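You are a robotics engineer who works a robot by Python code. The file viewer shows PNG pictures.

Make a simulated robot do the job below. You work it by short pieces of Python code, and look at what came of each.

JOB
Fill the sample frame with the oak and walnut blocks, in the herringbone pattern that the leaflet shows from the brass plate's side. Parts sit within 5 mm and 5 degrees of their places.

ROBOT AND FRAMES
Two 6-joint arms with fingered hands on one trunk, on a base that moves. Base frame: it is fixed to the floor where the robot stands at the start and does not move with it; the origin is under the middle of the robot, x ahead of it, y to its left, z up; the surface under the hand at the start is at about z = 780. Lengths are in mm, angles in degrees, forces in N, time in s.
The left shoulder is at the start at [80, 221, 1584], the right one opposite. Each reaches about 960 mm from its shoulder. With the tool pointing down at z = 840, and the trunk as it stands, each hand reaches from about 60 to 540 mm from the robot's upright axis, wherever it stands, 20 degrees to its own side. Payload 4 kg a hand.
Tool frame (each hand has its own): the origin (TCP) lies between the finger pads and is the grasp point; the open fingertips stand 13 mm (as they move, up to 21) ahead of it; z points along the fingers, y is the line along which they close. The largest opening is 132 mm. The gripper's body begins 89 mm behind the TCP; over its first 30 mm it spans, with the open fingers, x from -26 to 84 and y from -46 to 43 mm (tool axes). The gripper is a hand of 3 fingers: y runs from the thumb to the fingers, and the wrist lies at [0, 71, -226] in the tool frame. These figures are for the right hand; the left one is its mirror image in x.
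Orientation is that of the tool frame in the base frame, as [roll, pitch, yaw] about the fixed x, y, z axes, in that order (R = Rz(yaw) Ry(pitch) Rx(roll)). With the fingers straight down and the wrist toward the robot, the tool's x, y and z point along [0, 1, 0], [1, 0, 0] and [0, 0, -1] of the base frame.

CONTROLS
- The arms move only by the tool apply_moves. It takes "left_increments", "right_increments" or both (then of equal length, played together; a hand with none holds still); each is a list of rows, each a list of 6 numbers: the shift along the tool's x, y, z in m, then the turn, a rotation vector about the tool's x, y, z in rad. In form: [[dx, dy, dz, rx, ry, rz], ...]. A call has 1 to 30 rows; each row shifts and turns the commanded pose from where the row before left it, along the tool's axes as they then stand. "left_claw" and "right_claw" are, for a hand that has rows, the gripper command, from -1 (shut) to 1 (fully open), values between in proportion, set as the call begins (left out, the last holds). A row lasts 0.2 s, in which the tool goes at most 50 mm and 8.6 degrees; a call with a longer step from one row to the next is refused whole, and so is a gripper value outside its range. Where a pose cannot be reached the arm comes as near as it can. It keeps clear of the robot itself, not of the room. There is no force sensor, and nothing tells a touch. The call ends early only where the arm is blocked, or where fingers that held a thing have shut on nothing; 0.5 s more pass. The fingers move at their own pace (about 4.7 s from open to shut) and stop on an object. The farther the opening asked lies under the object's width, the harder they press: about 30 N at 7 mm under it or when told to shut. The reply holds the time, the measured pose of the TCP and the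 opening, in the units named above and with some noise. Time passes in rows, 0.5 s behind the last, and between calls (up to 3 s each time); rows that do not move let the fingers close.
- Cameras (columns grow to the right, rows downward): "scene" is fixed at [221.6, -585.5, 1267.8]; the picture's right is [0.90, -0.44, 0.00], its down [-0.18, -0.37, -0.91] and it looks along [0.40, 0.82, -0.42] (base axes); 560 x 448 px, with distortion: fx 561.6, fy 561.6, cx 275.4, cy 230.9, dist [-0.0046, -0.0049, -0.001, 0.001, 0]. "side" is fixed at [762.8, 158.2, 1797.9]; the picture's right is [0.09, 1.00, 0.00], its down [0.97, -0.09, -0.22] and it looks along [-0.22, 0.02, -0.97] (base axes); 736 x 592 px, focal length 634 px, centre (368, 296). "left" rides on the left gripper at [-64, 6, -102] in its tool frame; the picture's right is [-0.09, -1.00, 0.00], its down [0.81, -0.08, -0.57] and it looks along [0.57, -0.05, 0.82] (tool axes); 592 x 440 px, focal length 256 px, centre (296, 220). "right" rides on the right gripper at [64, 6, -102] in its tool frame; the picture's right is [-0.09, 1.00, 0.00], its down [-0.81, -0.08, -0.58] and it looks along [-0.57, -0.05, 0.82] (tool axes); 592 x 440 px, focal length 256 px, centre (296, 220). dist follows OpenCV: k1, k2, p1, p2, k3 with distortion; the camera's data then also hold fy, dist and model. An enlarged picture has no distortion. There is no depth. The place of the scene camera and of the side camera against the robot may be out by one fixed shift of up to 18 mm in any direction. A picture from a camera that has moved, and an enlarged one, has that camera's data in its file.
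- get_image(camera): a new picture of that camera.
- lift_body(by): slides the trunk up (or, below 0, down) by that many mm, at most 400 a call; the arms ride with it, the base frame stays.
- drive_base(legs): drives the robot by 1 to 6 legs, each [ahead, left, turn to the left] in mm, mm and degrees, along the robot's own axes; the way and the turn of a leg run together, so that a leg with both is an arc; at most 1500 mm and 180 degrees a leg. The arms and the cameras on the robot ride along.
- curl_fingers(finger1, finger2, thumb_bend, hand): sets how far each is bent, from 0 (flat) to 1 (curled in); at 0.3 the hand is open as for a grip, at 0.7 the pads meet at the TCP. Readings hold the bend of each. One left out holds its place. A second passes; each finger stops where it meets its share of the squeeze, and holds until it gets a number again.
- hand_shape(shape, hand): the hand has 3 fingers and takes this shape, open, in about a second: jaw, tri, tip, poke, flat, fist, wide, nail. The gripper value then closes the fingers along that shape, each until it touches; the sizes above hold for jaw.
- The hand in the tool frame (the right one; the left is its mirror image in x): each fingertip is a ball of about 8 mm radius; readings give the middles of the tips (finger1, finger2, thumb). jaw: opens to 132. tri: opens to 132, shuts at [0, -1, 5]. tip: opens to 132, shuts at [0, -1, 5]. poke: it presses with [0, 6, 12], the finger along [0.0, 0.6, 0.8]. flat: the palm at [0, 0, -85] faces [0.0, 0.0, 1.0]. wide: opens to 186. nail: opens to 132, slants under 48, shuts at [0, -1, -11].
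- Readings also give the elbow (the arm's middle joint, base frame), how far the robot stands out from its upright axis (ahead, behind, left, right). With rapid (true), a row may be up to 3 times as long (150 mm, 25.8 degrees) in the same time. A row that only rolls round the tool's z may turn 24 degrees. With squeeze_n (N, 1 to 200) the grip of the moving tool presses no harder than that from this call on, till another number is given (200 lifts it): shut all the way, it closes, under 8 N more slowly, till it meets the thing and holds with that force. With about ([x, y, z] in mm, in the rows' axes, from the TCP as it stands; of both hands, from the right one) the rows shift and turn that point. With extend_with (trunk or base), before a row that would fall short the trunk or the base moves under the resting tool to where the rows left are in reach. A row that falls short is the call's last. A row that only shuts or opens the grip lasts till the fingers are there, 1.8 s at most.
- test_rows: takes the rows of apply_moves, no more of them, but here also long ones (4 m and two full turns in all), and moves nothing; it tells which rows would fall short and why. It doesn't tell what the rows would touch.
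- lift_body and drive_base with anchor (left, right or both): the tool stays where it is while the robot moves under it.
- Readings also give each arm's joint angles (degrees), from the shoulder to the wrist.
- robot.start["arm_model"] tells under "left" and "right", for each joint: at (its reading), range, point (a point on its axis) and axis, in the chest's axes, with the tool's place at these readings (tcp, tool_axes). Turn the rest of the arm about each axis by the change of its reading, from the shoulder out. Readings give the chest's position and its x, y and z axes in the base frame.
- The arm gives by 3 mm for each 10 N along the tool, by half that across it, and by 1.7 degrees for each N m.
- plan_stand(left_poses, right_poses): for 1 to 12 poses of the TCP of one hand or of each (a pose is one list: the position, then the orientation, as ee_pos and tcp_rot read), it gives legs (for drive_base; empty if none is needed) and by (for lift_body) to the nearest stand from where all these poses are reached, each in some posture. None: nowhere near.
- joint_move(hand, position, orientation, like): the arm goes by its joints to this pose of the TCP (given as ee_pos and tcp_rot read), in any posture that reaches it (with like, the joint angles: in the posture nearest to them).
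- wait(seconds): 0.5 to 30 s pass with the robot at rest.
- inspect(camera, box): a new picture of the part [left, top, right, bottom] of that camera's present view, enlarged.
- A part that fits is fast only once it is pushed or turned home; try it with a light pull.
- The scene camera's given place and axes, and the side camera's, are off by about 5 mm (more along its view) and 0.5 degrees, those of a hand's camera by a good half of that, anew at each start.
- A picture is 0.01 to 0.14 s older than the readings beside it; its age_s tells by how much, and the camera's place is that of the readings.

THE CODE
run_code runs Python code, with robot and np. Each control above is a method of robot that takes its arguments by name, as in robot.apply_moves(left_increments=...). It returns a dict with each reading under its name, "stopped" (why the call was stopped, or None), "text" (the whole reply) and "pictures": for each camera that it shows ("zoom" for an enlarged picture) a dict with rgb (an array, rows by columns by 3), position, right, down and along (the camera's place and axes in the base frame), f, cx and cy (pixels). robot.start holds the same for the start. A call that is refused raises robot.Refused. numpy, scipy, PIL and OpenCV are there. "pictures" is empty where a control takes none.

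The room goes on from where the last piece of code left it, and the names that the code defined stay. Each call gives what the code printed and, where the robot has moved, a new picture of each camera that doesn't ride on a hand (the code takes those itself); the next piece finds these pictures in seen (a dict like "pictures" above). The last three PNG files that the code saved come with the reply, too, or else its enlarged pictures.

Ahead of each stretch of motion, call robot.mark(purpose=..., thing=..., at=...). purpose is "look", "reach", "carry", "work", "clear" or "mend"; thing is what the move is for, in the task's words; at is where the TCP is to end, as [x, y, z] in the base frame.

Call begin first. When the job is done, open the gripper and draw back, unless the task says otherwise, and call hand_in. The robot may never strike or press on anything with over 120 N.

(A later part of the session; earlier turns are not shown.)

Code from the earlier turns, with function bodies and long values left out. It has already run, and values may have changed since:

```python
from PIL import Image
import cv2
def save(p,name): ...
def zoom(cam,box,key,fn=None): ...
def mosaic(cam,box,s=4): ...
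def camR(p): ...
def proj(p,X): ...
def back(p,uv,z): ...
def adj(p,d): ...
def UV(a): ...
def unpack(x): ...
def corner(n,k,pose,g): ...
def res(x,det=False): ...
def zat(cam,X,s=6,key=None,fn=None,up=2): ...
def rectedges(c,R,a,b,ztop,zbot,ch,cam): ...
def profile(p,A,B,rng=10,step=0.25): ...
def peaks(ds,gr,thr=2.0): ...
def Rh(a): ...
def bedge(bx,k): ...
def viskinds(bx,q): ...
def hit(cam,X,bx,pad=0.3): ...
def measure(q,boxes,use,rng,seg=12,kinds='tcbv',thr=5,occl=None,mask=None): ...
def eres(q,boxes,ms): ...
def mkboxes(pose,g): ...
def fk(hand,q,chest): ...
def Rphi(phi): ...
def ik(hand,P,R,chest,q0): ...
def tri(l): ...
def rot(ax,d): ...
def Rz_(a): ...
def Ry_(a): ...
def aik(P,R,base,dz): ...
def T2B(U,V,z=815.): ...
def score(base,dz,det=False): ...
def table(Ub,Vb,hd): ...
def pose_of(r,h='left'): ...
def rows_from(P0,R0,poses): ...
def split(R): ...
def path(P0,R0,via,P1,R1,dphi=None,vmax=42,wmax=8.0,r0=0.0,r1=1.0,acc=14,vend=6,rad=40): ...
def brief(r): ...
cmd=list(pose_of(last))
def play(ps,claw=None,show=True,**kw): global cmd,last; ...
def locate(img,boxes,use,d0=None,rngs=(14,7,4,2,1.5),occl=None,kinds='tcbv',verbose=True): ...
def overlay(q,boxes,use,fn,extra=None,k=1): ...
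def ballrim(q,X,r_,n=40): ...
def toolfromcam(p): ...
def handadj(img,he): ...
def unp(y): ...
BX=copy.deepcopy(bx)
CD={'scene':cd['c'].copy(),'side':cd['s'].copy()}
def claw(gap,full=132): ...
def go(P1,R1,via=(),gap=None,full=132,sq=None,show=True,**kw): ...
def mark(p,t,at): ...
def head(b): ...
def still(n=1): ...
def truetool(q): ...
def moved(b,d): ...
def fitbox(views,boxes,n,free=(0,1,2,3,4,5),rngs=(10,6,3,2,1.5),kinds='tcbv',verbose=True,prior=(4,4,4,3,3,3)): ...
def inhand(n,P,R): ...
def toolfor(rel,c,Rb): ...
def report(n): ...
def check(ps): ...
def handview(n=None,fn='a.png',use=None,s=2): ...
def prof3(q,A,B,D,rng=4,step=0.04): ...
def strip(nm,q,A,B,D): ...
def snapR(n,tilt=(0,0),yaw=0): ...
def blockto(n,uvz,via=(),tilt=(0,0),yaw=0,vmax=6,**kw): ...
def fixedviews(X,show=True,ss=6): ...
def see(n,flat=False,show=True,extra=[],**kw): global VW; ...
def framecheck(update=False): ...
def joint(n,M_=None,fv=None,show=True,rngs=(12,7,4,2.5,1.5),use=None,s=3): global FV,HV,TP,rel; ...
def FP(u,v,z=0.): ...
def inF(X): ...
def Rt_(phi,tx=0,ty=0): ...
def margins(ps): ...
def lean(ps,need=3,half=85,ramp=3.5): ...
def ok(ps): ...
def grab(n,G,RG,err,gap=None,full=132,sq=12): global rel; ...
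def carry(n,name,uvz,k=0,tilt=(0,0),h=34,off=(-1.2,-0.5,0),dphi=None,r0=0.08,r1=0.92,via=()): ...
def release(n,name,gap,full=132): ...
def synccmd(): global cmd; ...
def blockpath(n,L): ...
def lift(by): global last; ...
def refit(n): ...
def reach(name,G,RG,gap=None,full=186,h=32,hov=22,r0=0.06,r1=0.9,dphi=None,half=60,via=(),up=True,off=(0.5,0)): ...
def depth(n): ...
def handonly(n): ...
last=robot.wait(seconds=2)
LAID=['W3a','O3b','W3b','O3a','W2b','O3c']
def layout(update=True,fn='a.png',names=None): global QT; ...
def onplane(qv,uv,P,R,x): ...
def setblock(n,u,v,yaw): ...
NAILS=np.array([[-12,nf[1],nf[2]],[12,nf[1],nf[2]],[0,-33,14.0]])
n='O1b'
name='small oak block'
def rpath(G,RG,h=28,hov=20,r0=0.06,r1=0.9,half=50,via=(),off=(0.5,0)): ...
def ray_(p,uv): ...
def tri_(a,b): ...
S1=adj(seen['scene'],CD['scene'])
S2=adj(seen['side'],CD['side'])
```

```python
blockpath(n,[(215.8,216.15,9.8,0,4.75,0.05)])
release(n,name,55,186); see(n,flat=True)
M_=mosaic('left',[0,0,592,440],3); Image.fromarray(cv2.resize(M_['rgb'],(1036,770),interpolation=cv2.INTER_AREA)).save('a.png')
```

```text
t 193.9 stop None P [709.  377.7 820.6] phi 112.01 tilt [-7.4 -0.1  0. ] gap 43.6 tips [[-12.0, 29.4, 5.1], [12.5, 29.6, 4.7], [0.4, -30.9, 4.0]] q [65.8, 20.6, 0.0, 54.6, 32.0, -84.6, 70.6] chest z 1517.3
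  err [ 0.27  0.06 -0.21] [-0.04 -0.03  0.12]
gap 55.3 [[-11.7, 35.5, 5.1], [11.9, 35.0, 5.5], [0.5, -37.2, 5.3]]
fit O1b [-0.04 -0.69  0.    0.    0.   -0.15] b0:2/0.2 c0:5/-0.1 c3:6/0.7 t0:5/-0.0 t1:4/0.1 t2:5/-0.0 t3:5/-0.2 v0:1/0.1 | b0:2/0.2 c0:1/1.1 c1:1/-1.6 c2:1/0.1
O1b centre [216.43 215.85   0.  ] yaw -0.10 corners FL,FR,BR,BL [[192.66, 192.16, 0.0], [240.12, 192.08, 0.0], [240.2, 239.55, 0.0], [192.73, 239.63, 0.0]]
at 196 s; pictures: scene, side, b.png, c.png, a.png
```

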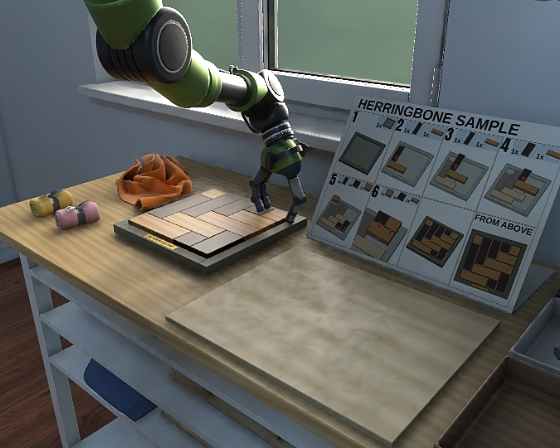

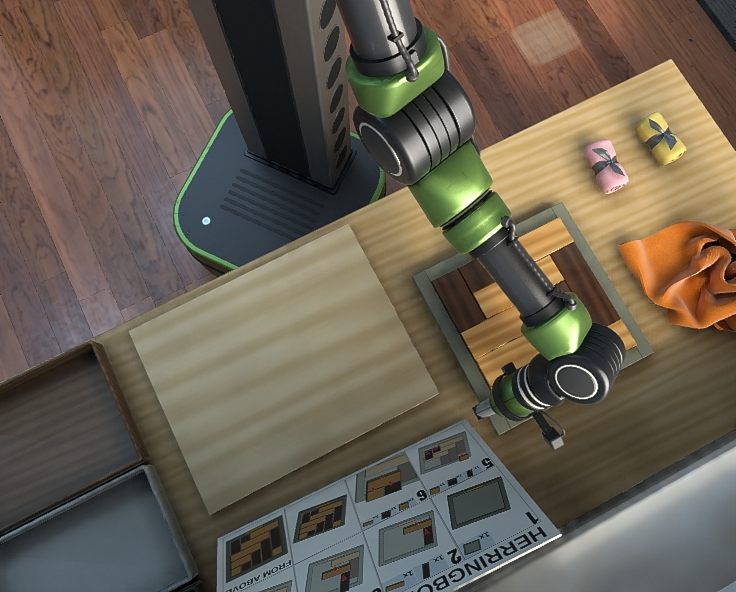

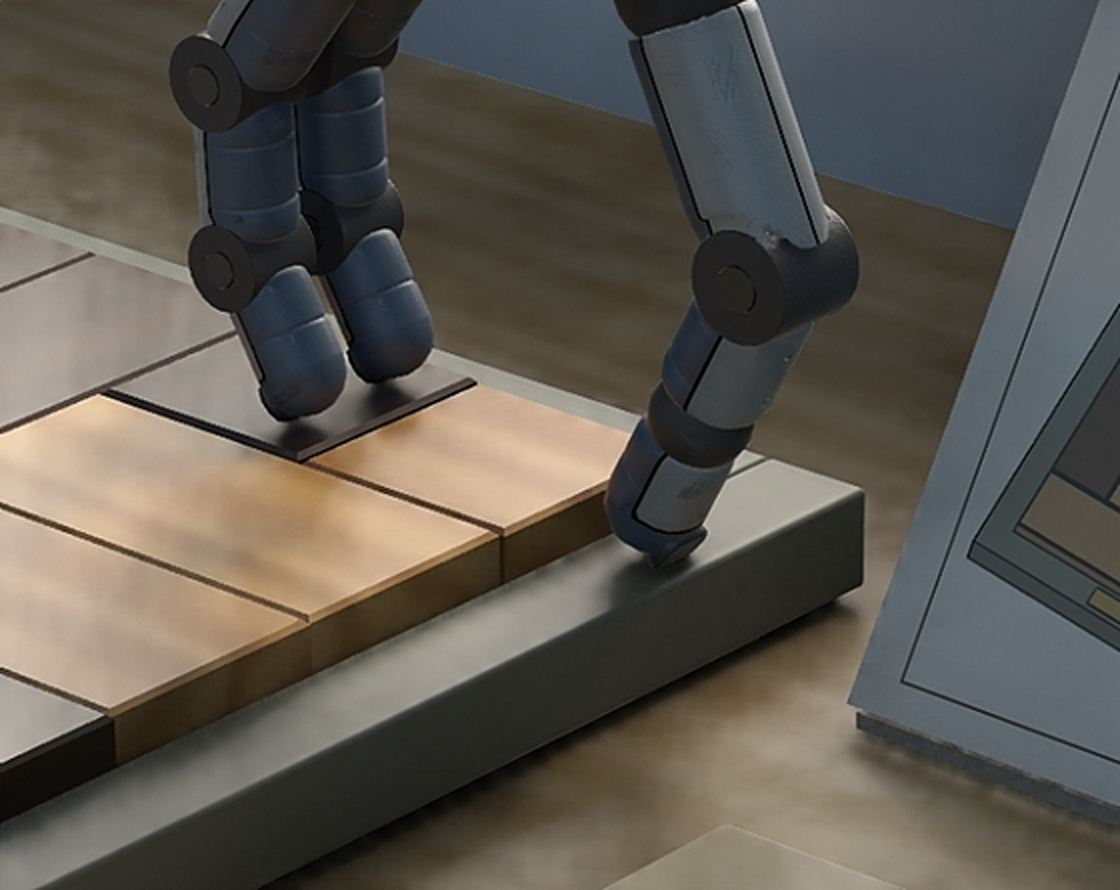

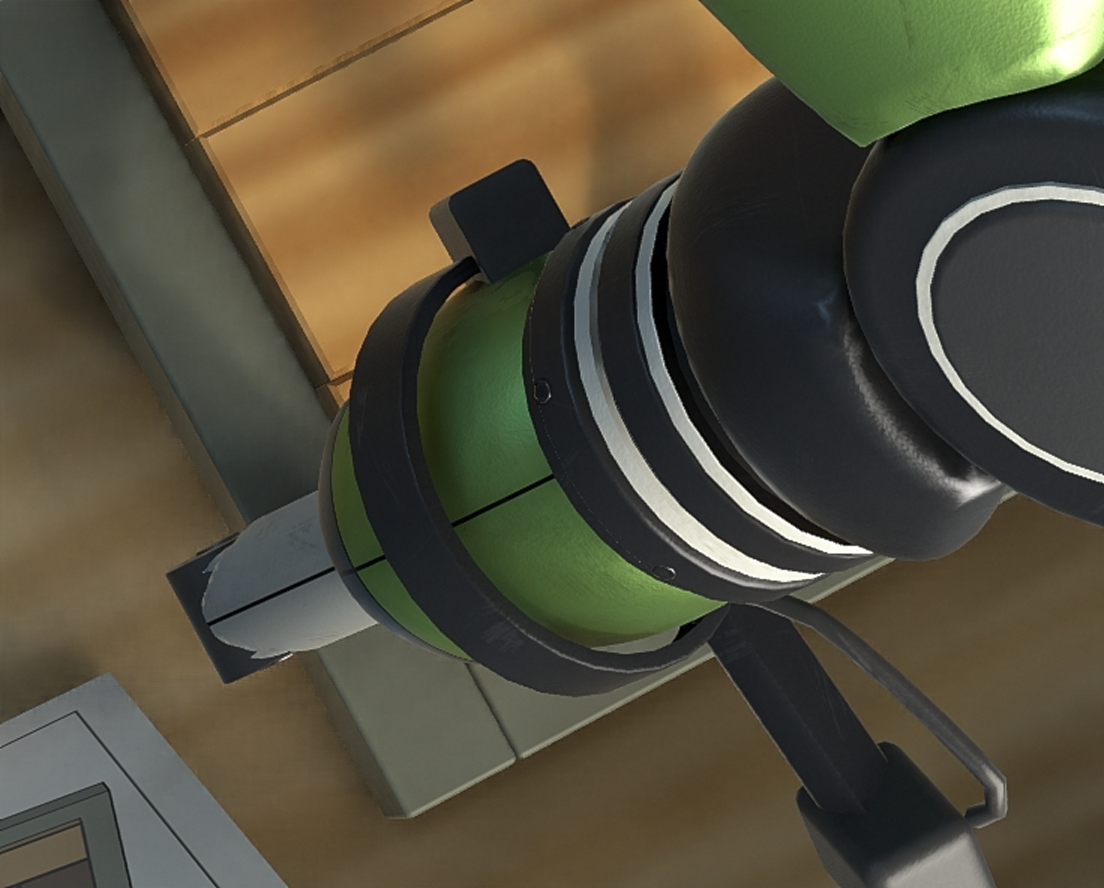

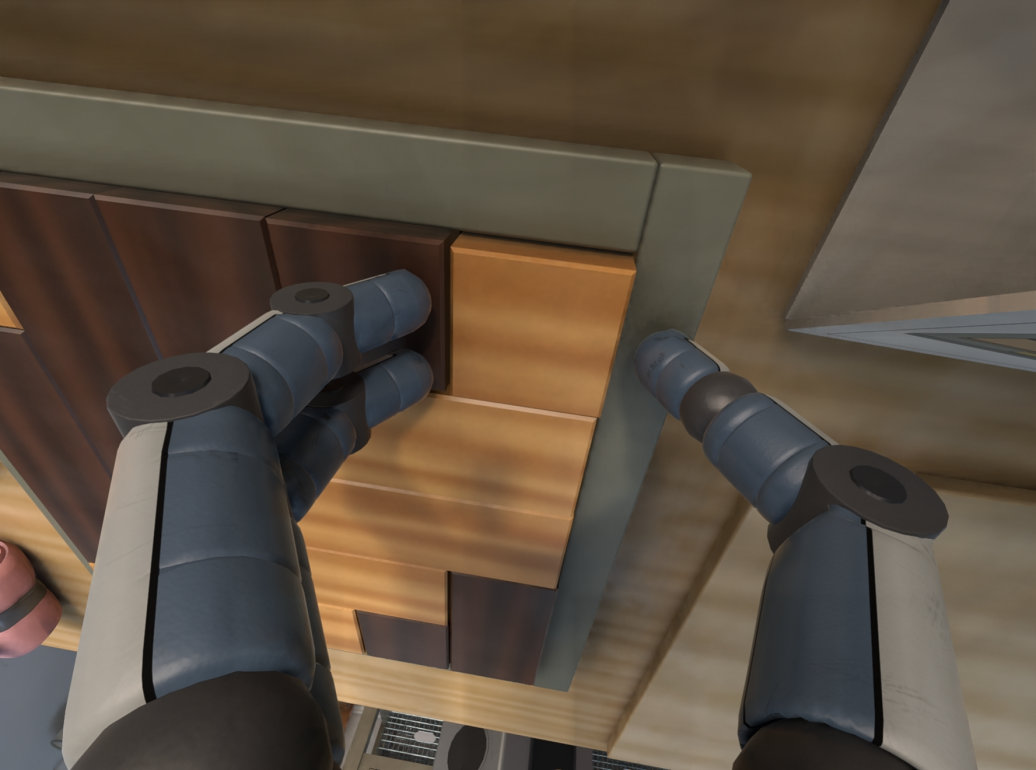

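```python
LAID.append('O1b')
PE=np.array([580.,170.,980.])
mark('clear',name,PE); lift(60)
ps=ok(path(cmd[0],cmd[1],[cmd[0]+[-45,-25,45]],PE,Rt_(108,0),rad=40,acc=10,vend=6))
play(ps,claw=1)
layout(update=True,fn='a.png'); _=framecheck()
nom={'O3b':None}
for k in LAID:
    c=inF(BX[k]['c']); g=(c[:2]-120.5)/24; print(k,'off from its grid place',(c[:2]-120.5-24*np.round(g)).round(1))
z=robot.inspect(camera='scene',box=[440,195,560,310])['pictures']['zoom']; Image.fromarray(z['rgb']).resize((z['rgb'].shape[1]*2,z['rgb'].shape[0]*2),Image.LANCZOS).save('b.png')
z=mosaic('scene',[105,175,315,285],5); Image.fromarray(z['rgb']).save('c.png')
```

```text
11 rows, margins [16, 19, 23, 19, 17, 16, 15, 16, 17, 17, 18]
t 199.6 stop None P [582.1 168.8 981.4] phi 108.20 tilt [-0. -0.  0.] gap 186.0 tips [[-12.4, 101.6, -12.1], [12.9, 102.3, -12.1], [-0.3, -103.9, -13.0]] q [52.2, -15.0, 0.0, 111.8, 40.4, -97.7, 91.3] chest z 1576.5
  err [ 2.1 -1.2  1.4] [0.  0.  0.2]
   res [(4, 0.04), (12, 0.3), (4, 0.1), (12, 0.3)] W3a centre [ 23.99 120.34   0.  ] yaw -0.07 corners FL,FR,BR,BL [[0.16, 48.64, 0.0], [47.63, 48.58, 0.0], [47.82, 192.05, 0.0], [0.35, 192.11, 0.0]]
   res [(12, 0.01), (4, 0.42), (12, 0.01), (4, 0.42)] O3b centre [71.69 24.28  0.  ] yaw 0.30 corners FL,FR,BR,BL [[0.09, 0.18, 0.0], [143.55, 0.92, 0.0], [143.3, 48.38, 0.0], [-0.16, 47.64, 0.0]]
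   res [(12, 0.09), (4, 0.06), (12, 0.09), (4, 0.06)] W3b centre [ 72.18 168.82   0.  ] yaw 0.05 corners FL,FR,BR,BL [[48.5, 97.06, 0.0], [95.97, 97.1, 0.0], [95.85, 240.57, 0.0], [48.38, 240.53, 0.0]]
   res [(4, 0.13), (12, 0.26), (4, 0.13), (12, 0.66)] O3a centre [119.9   72.95   0.  ] yaw 0.21 corners FL,FR,BR,BL [[48.25, 48.96, 0.0], [191.72, 49.47, 0.0], [191.55, 96.94, 0.0], [48.08, 96.42, 0.0]]
   res [(4, 0.09), (8, 0.04), (4, 0.42), (8, 0.03)] W2b centre [119.78 192.87   0.  ] yaw 0.00 corners FL,FR,BR,BL [[96.05, 145.14, 0.0], [143.51, 145.14, 0.0], [143.51, 240.61, 0.0], [96.05, 240.61, 0.0]]
   res [(12, 0.35), (4, 0.09), (12, 0.72), (4, 0.1)] O3c centre [167.99 120.44   0.  ] yaw 0.13 corners FL,FR,BR,BL [[96.31, 96.55, 0.0], [239.78, 96.87, 0.0], [239.67, 144.33, 0.0], [96.21, 144.02, 0.0]]
   res [(1, 0.95), (8, 0.02), (4, 0.17), (8, 0.02)] W2a centre [217.1   49.49   0.  ] yaw -0.09 corners FL,FR,BR,BL [[193.29, 1.79, 0.0], [240.75, 1.72, 0.0], [240.9, 97.19, 0.0], [193.44, 97.26, 0.0]]
   res [(4, 0.0), (4, 0.02), (4, 0.0), (4, 0.02)] W1a centre [168.54  24.67   0.  ] yaw 0.41 corners FL,FR,BR,BL [[144.97, 0.77, 0.0], [192.44, 1.11, 0.0], [192.1, 48.57, 0.0], [144.64, 48.24, 0.0]]
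   res [(4, 0.04), (4, 0.04), (4, 0.07), (4, 0.04)] O1a centre [ 24.01 216.29   0.  ] yaw 0.26 corners FL,FR,BR,BL [[0.38, 192.44, 0.0], [47.85, 192.66, 0.0], [47.63, 240.13, 0.0], [0.17, 239.91, 0.0]]
   res [(4, 0.05), (8, 0.75), (4, 0.05), (8, 0.31)] O2 centre [191.75 167.93   0.  ] yaw -0.43 corners FL,FR,BR,BL [[143.84, 144.56, 0.0], [239.3, 143.84, 0.0], [239.66, 191.3, 0.0], [144.19, 192.02, 0.0]]
   res [(4, 0.01), (4, 0.03), (4, 0.01), (4, 0.04)] W1b centre [167.5  216.55   0.  ] yaw 0.20 corners FL,FR,BR,BL [[143.85, 192.74, 0.0], [191.31, 192.9, 0.0], [191.15, 240.36, 0.0], [143.69, 240.2, 0.0]]
   res [(4, 0.01), (4, 0.03), (4, 0.01), (4, 0.03)] O1b centre [216.72 215.32   0.  ] yaw 0.03 corners FL,FR,BR,BL [[193.0, 191.57, 0.0], [240.47, 191.6, 0.0], [240.44, 239.07, 0.0], [192.98, 239.04, 0.0]]
frame moved (u,v,yaw) [-0.15  0.05] 0.001 [103, 176]
W3a off from its grid place [-0.5 -0.2]
O3b off from its grid place [-0.8 -0.2]
W3b off from its grid place [-0.3  0.3]
O3a off from its grid place [-0.6  0.4]
W2b off from its grid place [-0.7  0.4]
O3c off from its grid place [-0.5 -0.1]
W2a off from its grid place [0.6 1. ]
W1a off from its grid place [0.  0.2]
O1a off from its grid place [-0.5 -0.2]
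O2 off from its grid place [-0.8 -0.6]
W1b off from its grid place [-1.  0.]
O1b off from its grid place [ 0.2 -1.2]
at 200 s; pictures: scene, side, a.png, b.png, c.png
```

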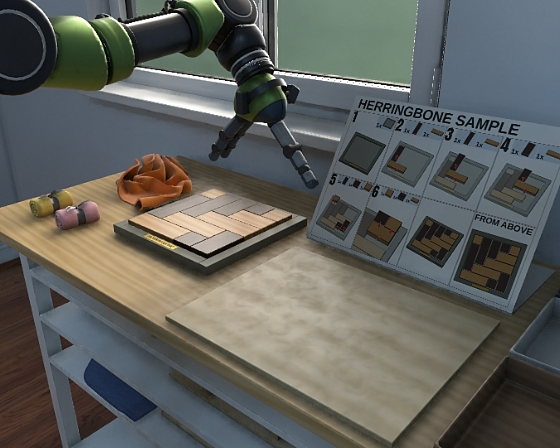

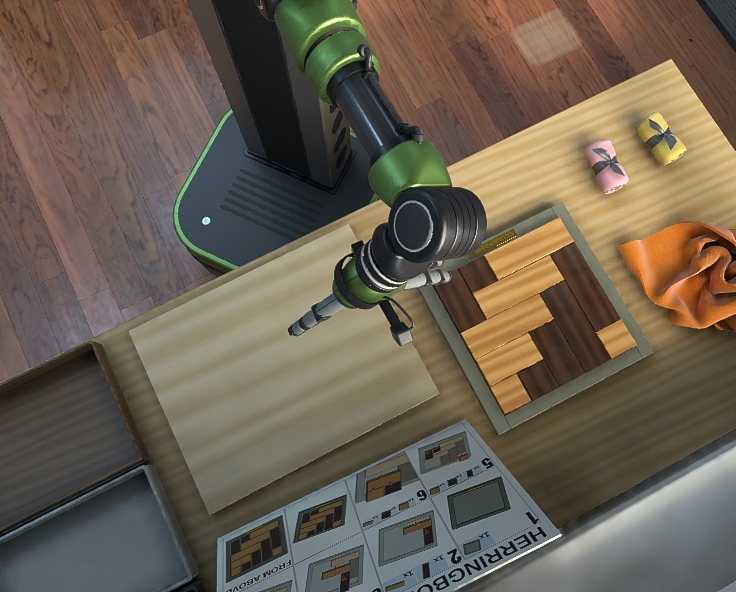

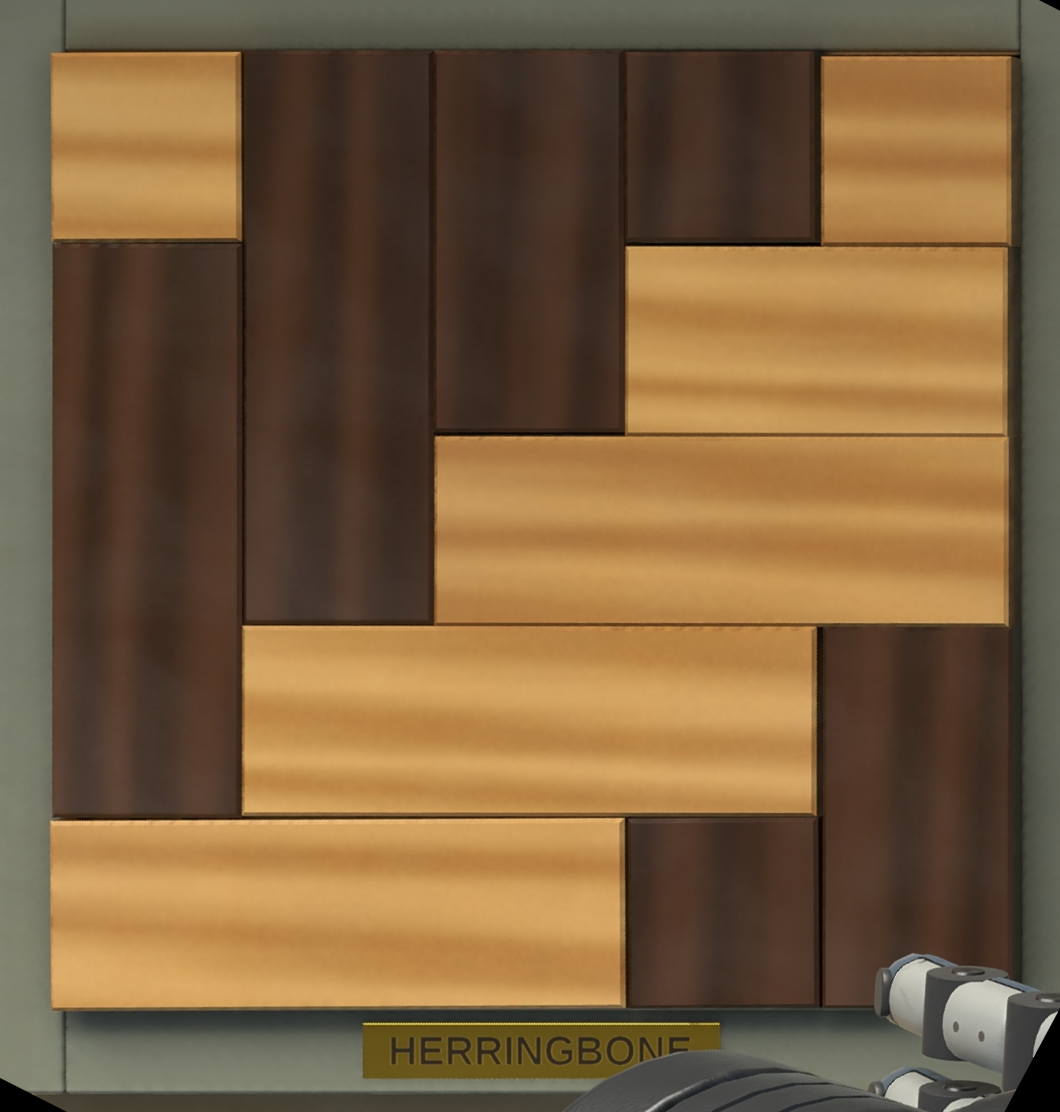

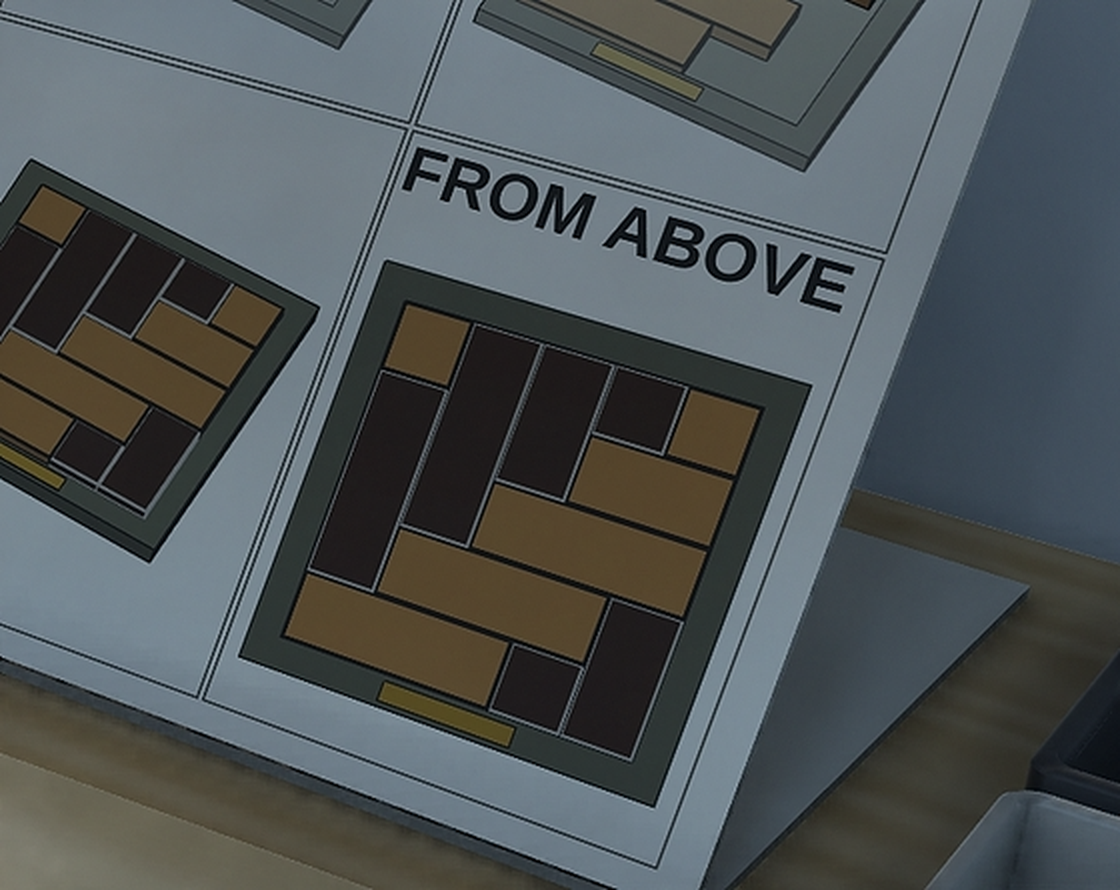

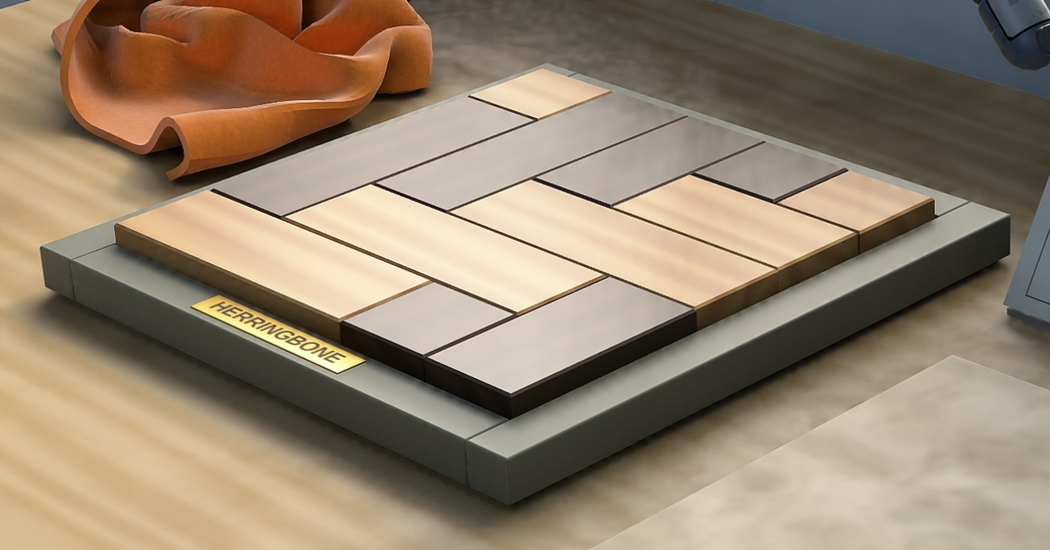

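Request:
hand_in()

```text
Handed in.
```

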